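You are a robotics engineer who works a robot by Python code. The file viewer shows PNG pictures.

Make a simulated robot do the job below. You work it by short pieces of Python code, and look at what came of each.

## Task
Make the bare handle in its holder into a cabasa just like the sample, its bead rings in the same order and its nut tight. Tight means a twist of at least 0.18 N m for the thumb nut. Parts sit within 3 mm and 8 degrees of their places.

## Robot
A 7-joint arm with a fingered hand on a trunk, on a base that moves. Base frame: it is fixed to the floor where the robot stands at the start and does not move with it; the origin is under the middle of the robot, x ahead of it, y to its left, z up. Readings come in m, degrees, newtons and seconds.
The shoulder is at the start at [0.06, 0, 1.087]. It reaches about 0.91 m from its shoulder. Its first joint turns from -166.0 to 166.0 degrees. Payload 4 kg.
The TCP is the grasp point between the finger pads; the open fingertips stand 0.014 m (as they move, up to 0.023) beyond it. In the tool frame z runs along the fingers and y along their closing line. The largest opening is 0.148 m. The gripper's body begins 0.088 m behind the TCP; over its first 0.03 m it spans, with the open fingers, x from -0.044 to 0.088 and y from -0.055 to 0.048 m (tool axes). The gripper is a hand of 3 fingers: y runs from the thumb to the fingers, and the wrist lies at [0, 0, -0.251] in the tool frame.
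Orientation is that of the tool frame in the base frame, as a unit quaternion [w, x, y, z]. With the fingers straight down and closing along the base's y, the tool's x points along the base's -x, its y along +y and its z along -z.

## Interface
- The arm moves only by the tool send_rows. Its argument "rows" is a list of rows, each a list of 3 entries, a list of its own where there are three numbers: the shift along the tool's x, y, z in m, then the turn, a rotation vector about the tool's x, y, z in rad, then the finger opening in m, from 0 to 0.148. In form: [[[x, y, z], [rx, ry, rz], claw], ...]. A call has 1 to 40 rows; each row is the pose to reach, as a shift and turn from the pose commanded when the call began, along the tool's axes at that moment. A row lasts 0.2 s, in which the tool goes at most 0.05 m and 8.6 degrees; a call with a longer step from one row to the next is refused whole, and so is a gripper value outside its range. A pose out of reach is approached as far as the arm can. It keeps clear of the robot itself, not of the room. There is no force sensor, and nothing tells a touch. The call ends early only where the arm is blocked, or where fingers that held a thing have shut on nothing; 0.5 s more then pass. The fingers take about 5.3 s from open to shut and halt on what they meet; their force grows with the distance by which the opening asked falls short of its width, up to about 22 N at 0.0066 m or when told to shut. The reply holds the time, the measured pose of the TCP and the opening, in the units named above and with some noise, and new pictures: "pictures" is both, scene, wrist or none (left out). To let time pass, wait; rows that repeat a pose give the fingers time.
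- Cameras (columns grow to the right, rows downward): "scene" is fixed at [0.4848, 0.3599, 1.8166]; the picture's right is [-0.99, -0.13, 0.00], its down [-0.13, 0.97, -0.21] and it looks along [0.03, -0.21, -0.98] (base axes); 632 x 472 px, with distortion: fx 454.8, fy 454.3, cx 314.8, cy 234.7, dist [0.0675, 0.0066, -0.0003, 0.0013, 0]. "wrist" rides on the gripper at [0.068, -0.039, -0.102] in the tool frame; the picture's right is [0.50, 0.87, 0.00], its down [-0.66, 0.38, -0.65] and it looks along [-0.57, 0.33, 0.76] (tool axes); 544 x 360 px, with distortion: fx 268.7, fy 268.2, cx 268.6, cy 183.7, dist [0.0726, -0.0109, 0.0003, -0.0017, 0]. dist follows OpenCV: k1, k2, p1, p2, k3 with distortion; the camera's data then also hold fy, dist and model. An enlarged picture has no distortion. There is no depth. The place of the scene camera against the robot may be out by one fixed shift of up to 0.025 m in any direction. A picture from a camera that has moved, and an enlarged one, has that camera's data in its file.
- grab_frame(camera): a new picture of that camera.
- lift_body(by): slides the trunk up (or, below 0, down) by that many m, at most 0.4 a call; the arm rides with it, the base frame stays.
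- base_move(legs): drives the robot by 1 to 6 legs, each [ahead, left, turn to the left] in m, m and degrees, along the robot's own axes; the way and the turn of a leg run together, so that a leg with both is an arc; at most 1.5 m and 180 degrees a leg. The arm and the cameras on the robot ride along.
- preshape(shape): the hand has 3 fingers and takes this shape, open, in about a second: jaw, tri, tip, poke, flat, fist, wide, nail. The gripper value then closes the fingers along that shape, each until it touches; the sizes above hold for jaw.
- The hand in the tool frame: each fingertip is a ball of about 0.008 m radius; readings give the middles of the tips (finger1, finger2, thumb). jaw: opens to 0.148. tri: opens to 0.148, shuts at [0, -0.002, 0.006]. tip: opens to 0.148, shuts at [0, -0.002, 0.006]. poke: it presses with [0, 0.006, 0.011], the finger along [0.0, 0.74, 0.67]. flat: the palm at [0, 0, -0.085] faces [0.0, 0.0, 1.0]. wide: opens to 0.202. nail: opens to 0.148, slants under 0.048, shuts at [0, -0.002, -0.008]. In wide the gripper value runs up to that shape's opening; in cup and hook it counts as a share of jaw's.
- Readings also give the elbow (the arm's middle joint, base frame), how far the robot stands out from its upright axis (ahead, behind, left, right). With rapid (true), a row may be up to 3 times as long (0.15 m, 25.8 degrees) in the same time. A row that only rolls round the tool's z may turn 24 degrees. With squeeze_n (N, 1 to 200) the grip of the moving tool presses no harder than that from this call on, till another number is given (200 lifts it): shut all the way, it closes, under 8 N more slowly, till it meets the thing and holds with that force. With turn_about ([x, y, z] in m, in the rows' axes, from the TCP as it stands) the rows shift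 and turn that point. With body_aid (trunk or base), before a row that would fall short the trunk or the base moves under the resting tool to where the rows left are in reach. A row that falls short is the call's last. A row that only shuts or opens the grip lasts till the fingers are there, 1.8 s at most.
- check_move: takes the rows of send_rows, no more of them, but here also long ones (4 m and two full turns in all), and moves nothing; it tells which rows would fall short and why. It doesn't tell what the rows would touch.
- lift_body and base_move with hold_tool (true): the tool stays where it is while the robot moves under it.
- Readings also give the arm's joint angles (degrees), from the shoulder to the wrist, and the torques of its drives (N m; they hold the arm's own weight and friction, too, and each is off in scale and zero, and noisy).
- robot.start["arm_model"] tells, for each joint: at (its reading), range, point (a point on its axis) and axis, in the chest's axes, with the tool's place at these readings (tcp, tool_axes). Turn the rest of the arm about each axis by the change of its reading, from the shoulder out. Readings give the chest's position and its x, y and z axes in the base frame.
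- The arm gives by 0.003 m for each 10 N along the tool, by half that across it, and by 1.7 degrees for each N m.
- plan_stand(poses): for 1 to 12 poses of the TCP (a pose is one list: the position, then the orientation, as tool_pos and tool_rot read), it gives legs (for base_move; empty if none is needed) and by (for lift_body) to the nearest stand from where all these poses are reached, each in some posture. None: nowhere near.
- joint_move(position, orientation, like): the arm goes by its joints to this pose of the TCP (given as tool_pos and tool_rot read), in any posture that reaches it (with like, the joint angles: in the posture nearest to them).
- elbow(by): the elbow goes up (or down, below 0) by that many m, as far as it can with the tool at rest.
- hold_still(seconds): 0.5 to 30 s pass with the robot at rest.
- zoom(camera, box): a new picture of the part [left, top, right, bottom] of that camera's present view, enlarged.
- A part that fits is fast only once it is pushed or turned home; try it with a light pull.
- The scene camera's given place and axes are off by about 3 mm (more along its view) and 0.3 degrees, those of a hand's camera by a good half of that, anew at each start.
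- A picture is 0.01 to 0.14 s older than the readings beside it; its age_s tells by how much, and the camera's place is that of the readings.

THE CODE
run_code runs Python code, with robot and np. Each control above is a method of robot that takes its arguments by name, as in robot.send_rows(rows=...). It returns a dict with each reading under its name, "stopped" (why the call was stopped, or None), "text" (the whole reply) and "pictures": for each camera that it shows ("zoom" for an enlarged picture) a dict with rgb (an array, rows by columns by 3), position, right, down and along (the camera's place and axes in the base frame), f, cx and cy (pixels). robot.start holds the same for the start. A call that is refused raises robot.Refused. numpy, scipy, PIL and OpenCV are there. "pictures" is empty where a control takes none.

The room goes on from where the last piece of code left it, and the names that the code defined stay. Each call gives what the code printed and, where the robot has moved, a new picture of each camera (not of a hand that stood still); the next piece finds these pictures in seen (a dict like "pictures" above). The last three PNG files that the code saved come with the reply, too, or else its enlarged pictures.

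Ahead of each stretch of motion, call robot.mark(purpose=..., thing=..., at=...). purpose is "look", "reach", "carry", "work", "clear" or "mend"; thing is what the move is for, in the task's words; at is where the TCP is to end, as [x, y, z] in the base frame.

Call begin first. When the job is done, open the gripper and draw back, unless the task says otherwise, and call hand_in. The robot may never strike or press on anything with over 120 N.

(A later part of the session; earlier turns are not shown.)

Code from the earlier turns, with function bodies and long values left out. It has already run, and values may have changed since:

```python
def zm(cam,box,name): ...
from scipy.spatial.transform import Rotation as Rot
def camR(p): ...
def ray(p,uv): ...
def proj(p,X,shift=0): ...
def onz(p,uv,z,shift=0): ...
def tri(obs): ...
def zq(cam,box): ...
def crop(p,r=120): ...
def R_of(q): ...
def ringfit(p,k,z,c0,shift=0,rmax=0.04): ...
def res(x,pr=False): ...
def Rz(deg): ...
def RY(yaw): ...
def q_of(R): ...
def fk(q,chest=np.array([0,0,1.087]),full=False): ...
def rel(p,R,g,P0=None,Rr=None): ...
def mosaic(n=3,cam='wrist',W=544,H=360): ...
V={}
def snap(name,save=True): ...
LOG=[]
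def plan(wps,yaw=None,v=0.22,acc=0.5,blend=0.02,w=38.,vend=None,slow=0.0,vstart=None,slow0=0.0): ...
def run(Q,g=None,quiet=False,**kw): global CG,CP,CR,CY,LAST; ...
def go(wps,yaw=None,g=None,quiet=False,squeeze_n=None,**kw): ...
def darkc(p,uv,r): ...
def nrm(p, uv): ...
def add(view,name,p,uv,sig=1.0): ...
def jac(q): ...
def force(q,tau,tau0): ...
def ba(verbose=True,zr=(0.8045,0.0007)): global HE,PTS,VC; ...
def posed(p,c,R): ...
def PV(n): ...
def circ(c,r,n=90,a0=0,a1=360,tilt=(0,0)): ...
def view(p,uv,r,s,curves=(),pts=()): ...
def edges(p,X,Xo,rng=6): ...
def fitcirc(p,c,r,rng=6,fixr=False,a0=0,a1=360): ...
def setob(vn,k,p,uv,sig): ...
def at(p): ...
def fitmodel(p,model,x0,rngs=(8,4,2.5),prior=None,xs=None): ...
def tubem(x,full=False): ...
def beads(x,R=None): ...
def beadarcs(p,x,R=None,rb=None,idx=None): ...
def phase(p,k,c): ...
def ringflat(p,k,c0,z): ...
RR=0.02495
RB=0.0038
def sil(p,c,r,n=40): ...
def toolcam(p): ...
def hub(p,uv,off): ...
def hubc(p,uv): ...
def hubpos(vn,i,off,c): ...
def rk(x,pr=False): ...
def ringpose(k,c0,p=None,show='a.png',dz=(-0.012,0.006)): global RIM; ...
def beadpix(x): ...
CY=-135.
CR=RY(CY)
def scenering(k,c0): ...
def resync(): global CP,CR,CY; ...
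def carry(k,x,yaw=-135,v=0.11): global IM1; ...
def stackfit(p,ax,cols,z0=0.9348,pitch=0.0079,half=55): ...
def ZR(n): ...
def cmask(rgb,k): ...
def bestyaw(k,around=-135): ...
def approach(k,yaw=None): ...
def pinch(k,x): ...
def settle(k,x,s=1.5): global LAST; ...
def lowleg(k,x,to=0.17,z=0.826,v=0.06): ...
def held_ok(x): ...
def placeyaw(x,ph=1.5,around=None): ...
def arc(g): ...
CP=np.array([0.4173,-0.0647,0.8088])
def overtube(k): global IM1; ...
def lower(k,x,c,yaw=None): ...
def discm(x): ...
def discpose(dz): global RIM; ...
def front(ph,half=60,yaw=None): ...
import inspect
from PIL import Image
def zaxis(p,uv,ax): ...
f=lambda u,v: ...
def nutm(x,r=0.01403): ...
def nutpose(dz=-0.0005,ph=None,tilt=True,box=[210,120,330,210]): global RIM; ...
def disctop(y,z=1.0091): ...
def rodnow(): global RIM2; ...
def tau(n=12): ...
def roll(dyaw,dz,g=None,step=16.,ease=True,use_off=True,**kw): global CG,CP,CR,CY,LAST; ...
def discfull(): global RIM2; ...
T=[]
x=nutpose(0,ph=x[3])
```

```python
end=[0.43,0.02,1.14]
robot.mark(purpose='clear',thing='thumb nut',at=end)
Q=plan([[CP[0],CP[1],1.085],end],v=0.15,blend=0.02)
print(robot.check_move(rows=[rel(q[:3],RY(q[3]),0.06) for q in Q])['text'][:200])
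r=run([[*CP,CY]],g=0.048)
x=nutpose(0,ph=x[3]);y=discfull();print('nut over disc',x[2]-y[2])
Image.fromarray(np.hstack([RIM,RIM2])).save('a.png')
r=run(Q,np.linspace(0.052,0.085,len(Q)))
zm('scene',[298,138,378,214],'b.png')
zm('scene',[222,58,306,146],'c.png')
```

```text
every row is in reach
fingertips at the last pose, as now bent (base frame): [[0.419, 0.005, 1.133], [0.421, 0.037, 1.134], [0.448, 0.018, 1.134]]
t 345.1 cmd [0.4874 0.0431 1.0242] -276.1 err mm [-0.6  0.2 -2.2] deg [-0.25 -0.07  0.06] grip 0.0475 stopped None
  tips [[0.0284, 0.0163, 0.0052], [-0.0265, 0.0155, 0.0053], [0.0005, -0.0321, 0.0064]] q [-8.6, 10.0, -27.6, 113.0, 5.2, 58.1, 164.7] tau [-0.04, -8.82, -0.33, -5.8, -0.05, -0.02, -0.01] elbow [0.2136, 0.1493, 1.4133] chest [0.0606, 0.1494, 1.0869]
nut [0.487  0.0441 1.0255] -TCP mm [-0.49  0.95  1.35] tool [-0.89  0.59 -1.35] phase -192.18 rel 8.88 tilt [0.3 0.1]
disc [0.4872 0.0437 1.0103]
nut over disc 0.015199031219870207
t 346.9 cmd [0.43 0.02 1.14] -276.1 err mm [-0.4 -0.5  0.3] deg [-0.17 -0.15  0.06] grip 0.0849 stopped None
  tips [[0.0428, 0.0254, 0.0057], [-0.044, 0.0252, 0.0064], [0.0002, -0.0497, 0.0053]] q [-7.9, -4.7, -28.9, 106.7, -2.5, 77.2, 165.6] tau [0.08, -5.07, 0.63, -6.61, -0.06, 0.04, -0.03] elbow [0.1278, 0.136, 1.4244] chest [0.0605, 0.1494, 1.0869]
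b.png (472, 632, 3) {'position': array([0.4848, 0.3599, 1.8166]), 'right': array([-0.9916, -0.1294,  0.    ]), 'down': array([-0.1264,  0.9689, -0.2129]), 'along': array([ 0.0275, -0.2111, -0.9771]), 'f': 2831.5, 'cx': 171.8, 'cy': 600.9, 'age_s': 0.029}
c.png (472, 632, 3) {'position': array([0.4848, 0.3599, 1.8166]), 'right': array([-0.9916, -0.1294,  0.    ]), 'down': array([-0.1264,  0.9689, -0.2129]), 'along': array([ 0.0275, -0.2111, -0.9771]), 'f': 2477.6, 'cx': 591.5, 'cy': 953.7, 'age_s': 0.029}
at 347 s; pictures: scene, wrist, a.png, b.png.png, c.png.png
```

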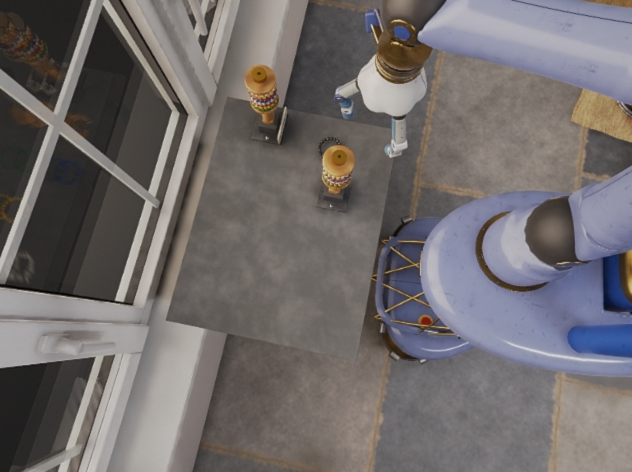

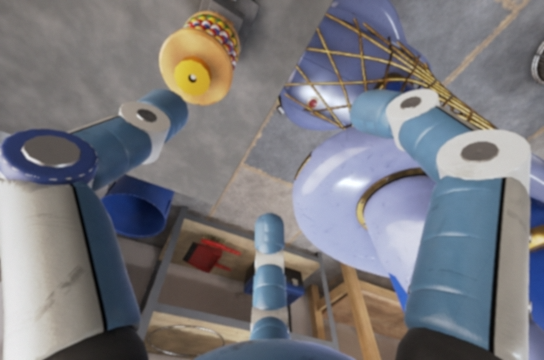

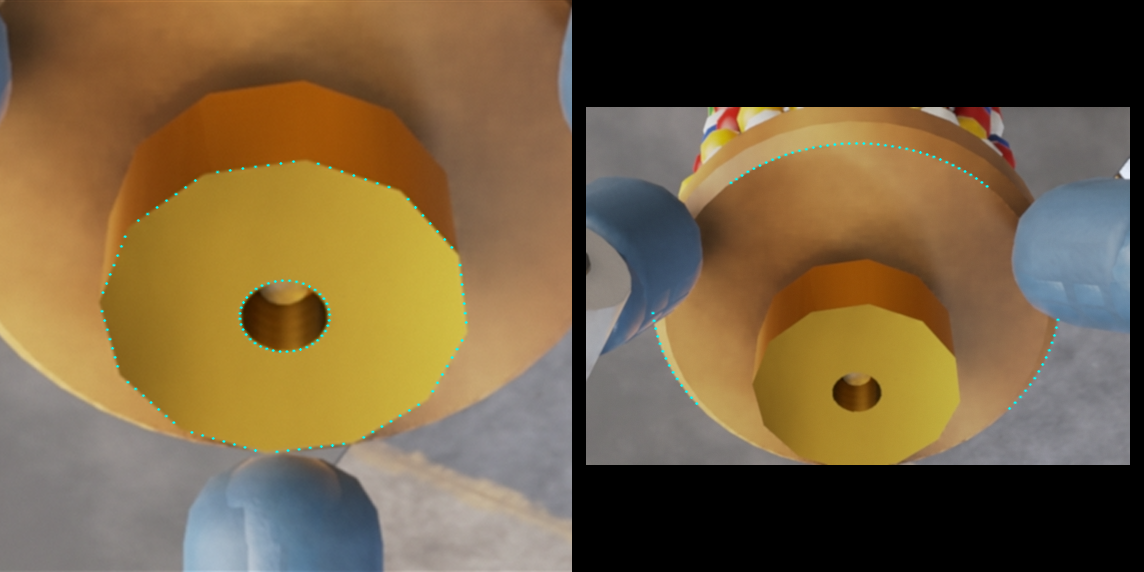

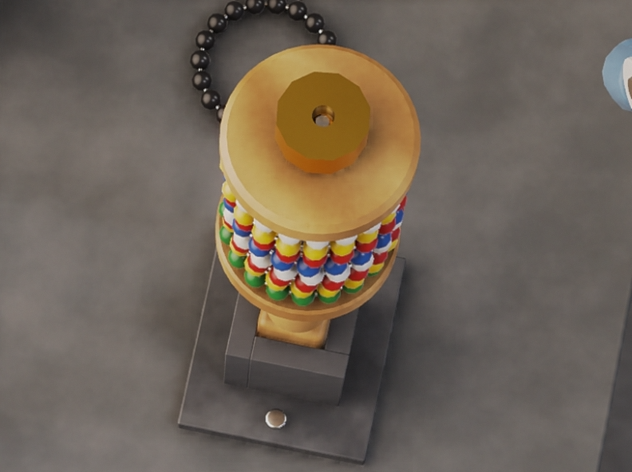

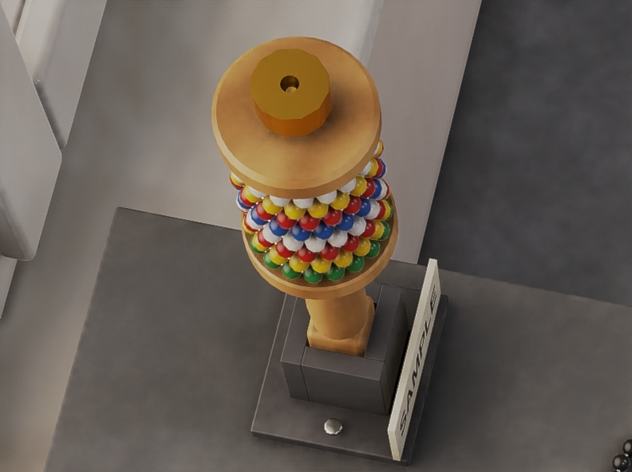

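```python
ims=[]
for box,ax in(([312,140,366,196],(0.4871,0.0429)),([236,60,290,116],(0.656,-0.1008))):
    p=posed(zq('scene',box),*VC['scene'])
    c,rr=fitcirc(p,[*ax,1.0253],0.0033,rng=6)
    print('nut top',zaxis(p,proj(p,c)[0],ax),rr)
    az=np.arctan2(0.36-ax[1],0.485-ax[0])
    cur=[circ([*ax,0.9915-0.008*i],0.0245,14,np.degrees(az)-40,np.degrees(az)+46) for i in range(8)]
    ims.append(view(p,(316,236),236,1.4,cur))
Image.fromarray(np.hstack(ims)).save('a.png')
```

```text
nut top [0.4868 0.0429 1.0248] 0.003308736793140652
nut top [ 0.656  -0.1008  1.0253] 0.0032979191488836422
at 347 s; pictures: a.png
```

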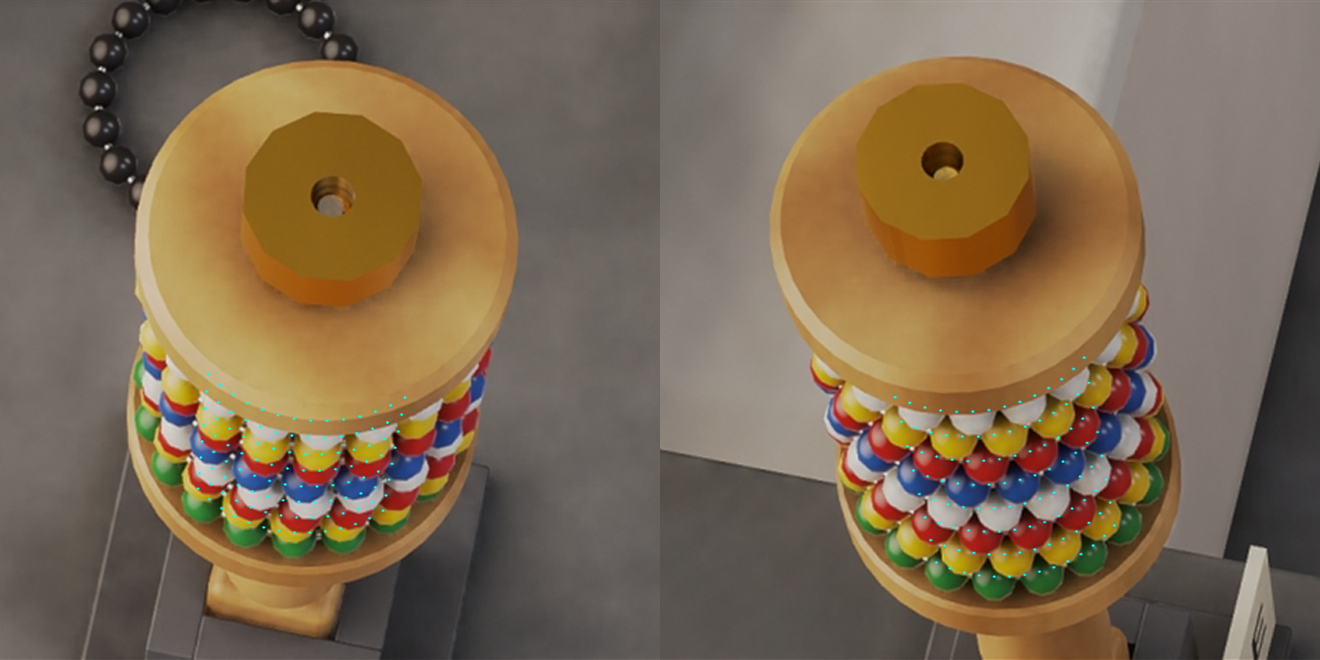

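```python
cols=['green','yellow','red','white','blue','red','yellow','white']
res=[]
for box,ax in(([312,140,366,196],(0.4870,0.0429)),([236,60,290,116],(0.656,-0.1008))):
    p=posed(zq('scene',box),*VC['scene'])
    o,cv=stackfit(p,np.array(ax),cols);print(o);res.append([a[1] for a in o])
print(np.round((np.array(res[0])-res[1])*1000,1))
```

```text
[('green', np.float64(0.9349), 16.6, 0.87), ('yellow', np.float64(0.9422), 15.4, 0.69), ('red', np.float64(0.9486), 17.8, 0.8), ('white', np.float64(0.9559), 1.2, 0.79), ('blue', np.float64(0.9638), 17.8, 0.85), ('red', np.float64(0.9726), 2.4, 0.89), ('yellow', np.float64(0.9796), 2.4, 0.88), ('white', np.float64(0.989), 2.4, 0.63)]
[('green', np.float64(0.9361), 1.2, 0.8), ('yellow', np.float64(0.9428), 9.5, 0.78), ('red', np.float64(0.9522), 16.6, 0.8), ('white', np.float64(0.9607), 8.3, 0.74), ('blue', np.float64(0.9683), 16.6, 0.85), ('red', np.float64(0.9756), 7.1, 0.8), ('yellow', np.float64(0.9841), 16.6, 0.87), ('white', np.float64(0.9929), 7.1, 0.62)]
[-1.2 -0.6 -3.6 -4.8 -4.5 -3.  -4.5 -3.9]
at 347 s; pictures: 738_zoom.png, 739_zoom.png
```

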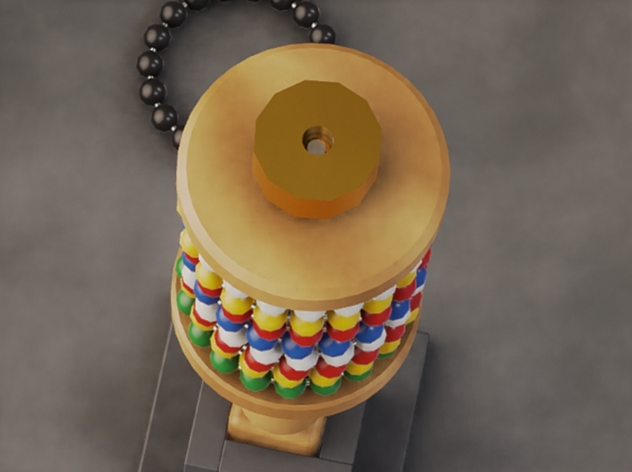

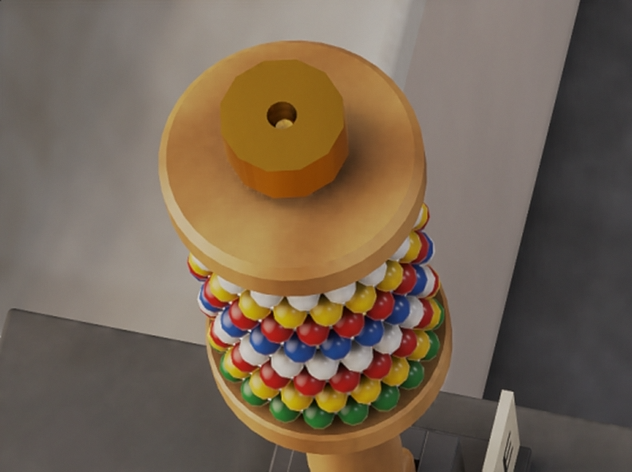

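```python
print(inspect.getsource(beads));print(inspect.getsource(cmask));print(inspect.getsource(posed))
pw=at(zq('wrist',[140,0,275,90]))
N0=np.array([0.4868,0.0429,1.0248])
uv=darkc(pw,proj(pw,N0)[0],22)
xx=fitmodel(pw,nutm,[*onz(pw,proj(pw,N0+[0.0004,0.0007,0])[0],1.0248)[0],-192.2],rngs=(8,5,3,2),xs=[.001,.001,.001,1],prior=lambda x:[(x[2]-1.0248)/0.00001]);print(xx)
pw2=dict(pw);pw2['position']=pw['position']-(xx[:3]-N0)
o,cv=stackfit(pw2,np.array([0.4869,0.0429]),cols);print(o)
Image.fromarray(view(pw2,(290,170),170,2.4,cv+nutm([*N0,xx[3]]))).save('a.png')
```

```text
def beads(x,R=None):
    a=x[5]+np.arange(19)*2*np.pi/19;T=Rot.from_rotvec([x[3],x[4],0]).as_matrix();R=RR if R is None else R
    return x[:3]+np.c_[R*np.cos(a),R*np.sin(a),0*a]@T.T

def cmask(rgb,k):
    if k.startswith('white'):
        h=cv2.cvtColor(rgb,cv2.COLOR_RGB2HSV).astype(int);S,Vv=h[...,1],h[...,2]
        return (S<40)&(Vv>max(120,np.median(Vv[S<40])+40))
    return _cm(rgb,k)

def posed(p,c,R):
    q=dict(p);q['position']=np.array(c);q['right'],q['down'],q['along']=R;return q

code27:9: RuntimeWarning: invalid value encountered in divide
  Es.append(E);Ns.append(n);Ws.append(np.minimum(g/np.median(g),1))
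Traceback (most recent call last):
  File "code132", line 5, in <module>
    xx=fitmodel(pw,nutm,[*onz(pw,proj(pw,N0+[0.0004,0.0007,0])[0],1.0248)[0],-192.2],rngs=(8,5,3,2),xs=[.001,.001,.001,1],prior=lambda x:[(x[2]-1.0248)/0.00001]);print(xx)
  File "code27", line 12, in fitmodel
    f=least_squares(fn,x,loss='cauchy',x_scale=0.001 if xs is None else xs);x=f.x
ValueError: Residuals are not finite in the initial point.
at 347 s; pictures: 740_zoom.png
```

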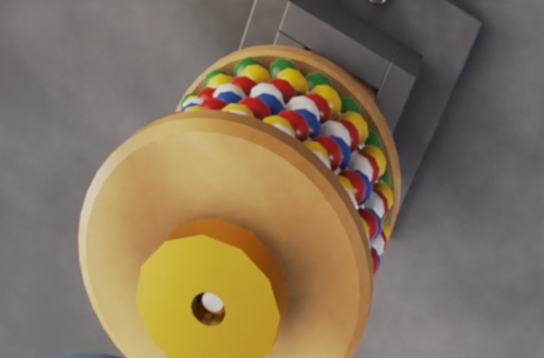

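```python
pw=at(zq('wrist',[128,4,278,104]))
xx=fitmodel(pw,nutm,[*(N0+[0.0004,0.0007,0]),-192.2],rngs=(8,5,3,2),xs=[.001,.001,.001,1],prior=lambda x:[(x[2]-1.0248)/0.00001]);print(xx,RR,RB)
pw2=dict(pw);pw2['position']=pw['position']-(xx[:3]-N0)
o,cv=stackfit(pw2,np.array([0.4869,0.0429]),cols);print(o)
print(pw2['position'])
Image.fromarray(view(pw2,(285,175),175,2.4,cv+nutm([*N0,xx[3]]))).save('a.png')
print(list(V.keys()))
for k in V:
    if 'CP' in V[k]: print(k,V[k]['CP'],V[k]['rgb'].shape)
```

```text
[   0.4856    0.0445    1.0248 -192.285 ] 0.02495 0.0038
[('green', np.float64(0.9376), 17.8, 0.47), ('yellow', np.float64(0.9428), 11.8, 0.7), ('red', np.float64(0.9534), 14.2, 0.38), ('white', np.float64(0.9613), 17.8, 0.28), ('blue', np.float64(0.9692), 11.8, 0.29), ('red', np.float64(0.9771), 0.0, 0.68), ('yellow', np.float64(0.985), 3.6, 0.39), ('white', np.float64(0.9905), 0.0, 0.07)]
[ 0.4639 -0.0535  1.244 ]
['v1', 'v2', 'v3', 'v4', 'v5', 'v6', 'v7', 'v8', 'v9', 'v10', 'v11', 'v12', 'v13', 'v14', 'v20']
v1 [0.3652 0.0421 1.1645] (1080, 1632, 3)
v2 [0.486 0.04  1.085] (1080, 1632, 3)
v3 [ 0.6986 -0.003   0.855 ] (1080, 1632, 3)
v4 [0.7005 0.     0.8125] (1080, 1632, 3)
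v5 [0.7005 0.     0.815 ] (1080, 1632, 3)
v6 [0.7005 0.     0.84  ] (1080, 1632, 3)
v7 [0.487  0.0436 1.115 ] (1080, 1632, 3)
v8 [0.4868 0.0436 0.9376] (1080, 1632, 3)
v9 [0.4358 0.3434 0.9   ] (1080, 1632, 3)
v10 [0.4873 0.0433 1.08  ] (1080, 1632, 3)
v11 [0.6401 0.1012 0.835 ] (1080, 1632, 3)
v12 [0.6404 0.1003 0.8262] (1080, 1632, 3)
v13 [0.6383 0.1024 0.845 ] (1080, 1632, 3)
v14 [0.6381 0.1023 0.818 ] (1080, 1632, 3)
v20 [0.4867 0.0441 1.0005] (1080, 1632, 3)
at 347 s; pictures: a.png
```

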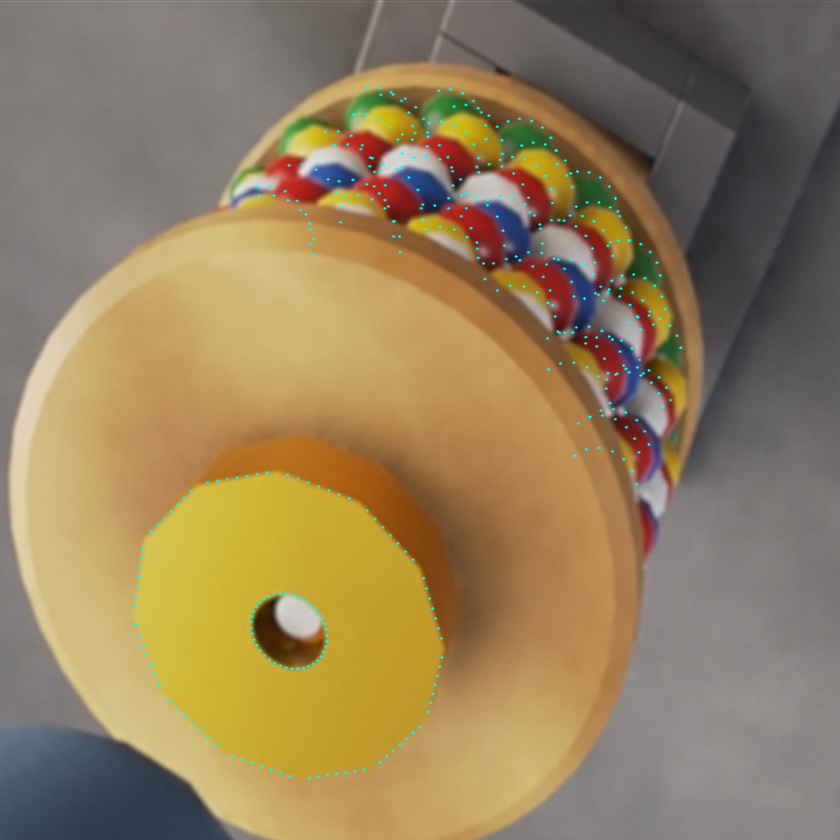

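```python
o,cv=stackfit(pw2,np.array([0.4869,0.0429]),cols,z0=0.9348+0.0045,half=40);print(o)
zs=np.array(res[0]);zw=np.array([a[1] for a in o]);ax=np.array([0.4869,0.0429])
ps=posed(zq('scene',[312,140,366,196]),*VC['scene'])
for k,a,b,s in zip(cols,zs,zw,res[1]):
    ks=(ps['position'][2]-a)/(np.linalg.norm(ps['position'][:2]-ax)-0.022);kw=(pw2['position'][2]-b)/(np.linalg.norm(pw2['position'][:2]-ax)-0.022)
    d=(b-a)/(ks+kw);z=a+ks*d
    print(k,'z',round(z,4),'side mm',round(d*1000,1),'vs sample mm',round((z-s)*1000,1))
Image.fromarray(view(pw2,(330,120),110,3.6,cv)).save('a.png')
```

```text
[('green', np.float64(0.9376), 17.8, 0.57), ('yellow', np.float64(0.9428), 11.8, 0.7), ('red', np.float64(0.9552), 14.2, 0.64), ('white', np.float64(0.9637), 17.8, 0.6), ('blue', np.float64(0.9719), 13.0, 0.54), ('red', np.float64(0.9777), 0.0, 0.79), ('yellow', np.float64(0.9865), 3.6, 0.62), ('white', np.float64(0.9905), 0.0, 0.14)]
green z 0.9361 side mm 0.4 vs sample mm -0.0
yellow z 0.9425 side mm 0.1 vs sample mm -0.3
red z 0.9515 side mm 1.0 vs sample mm -0.7
white z 0.9594 side mm 1.2 vs sample mm -1.3
blue z 0.9674 side mm 1.3 vs sample mm -0.9
red z 0.9749 side mm 0.8 vs sample mm -0.7
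yellow z 0.9828 side mm 1.1 vs sample mm -1.3
white z 0.9897 side mm 0.2 vs sample mm -3.2
at 347 s; pictures: a.png
```

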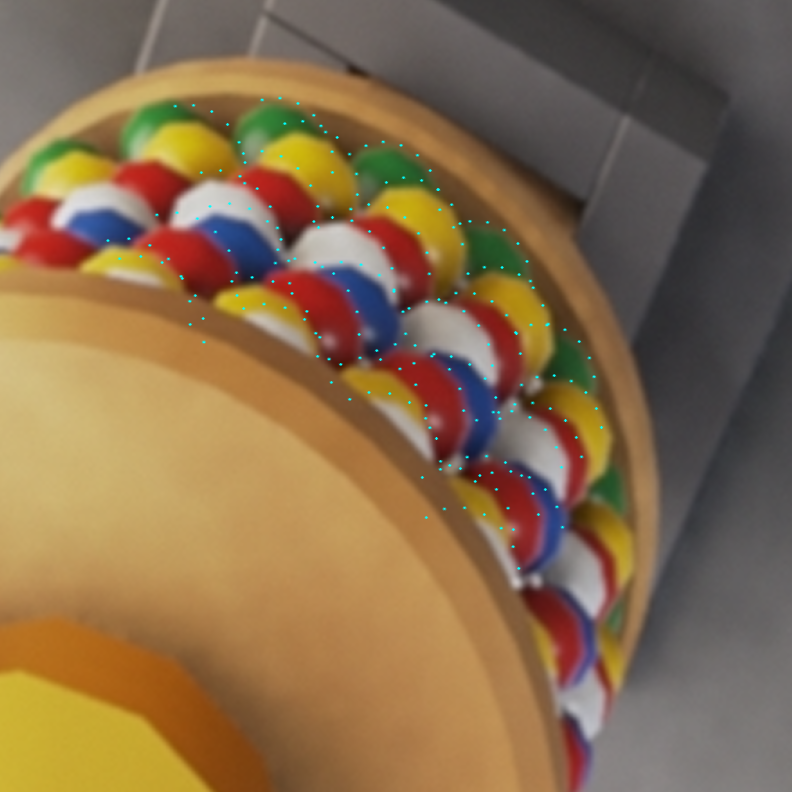

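Request:
hand_in()

```text
Handed in.
```

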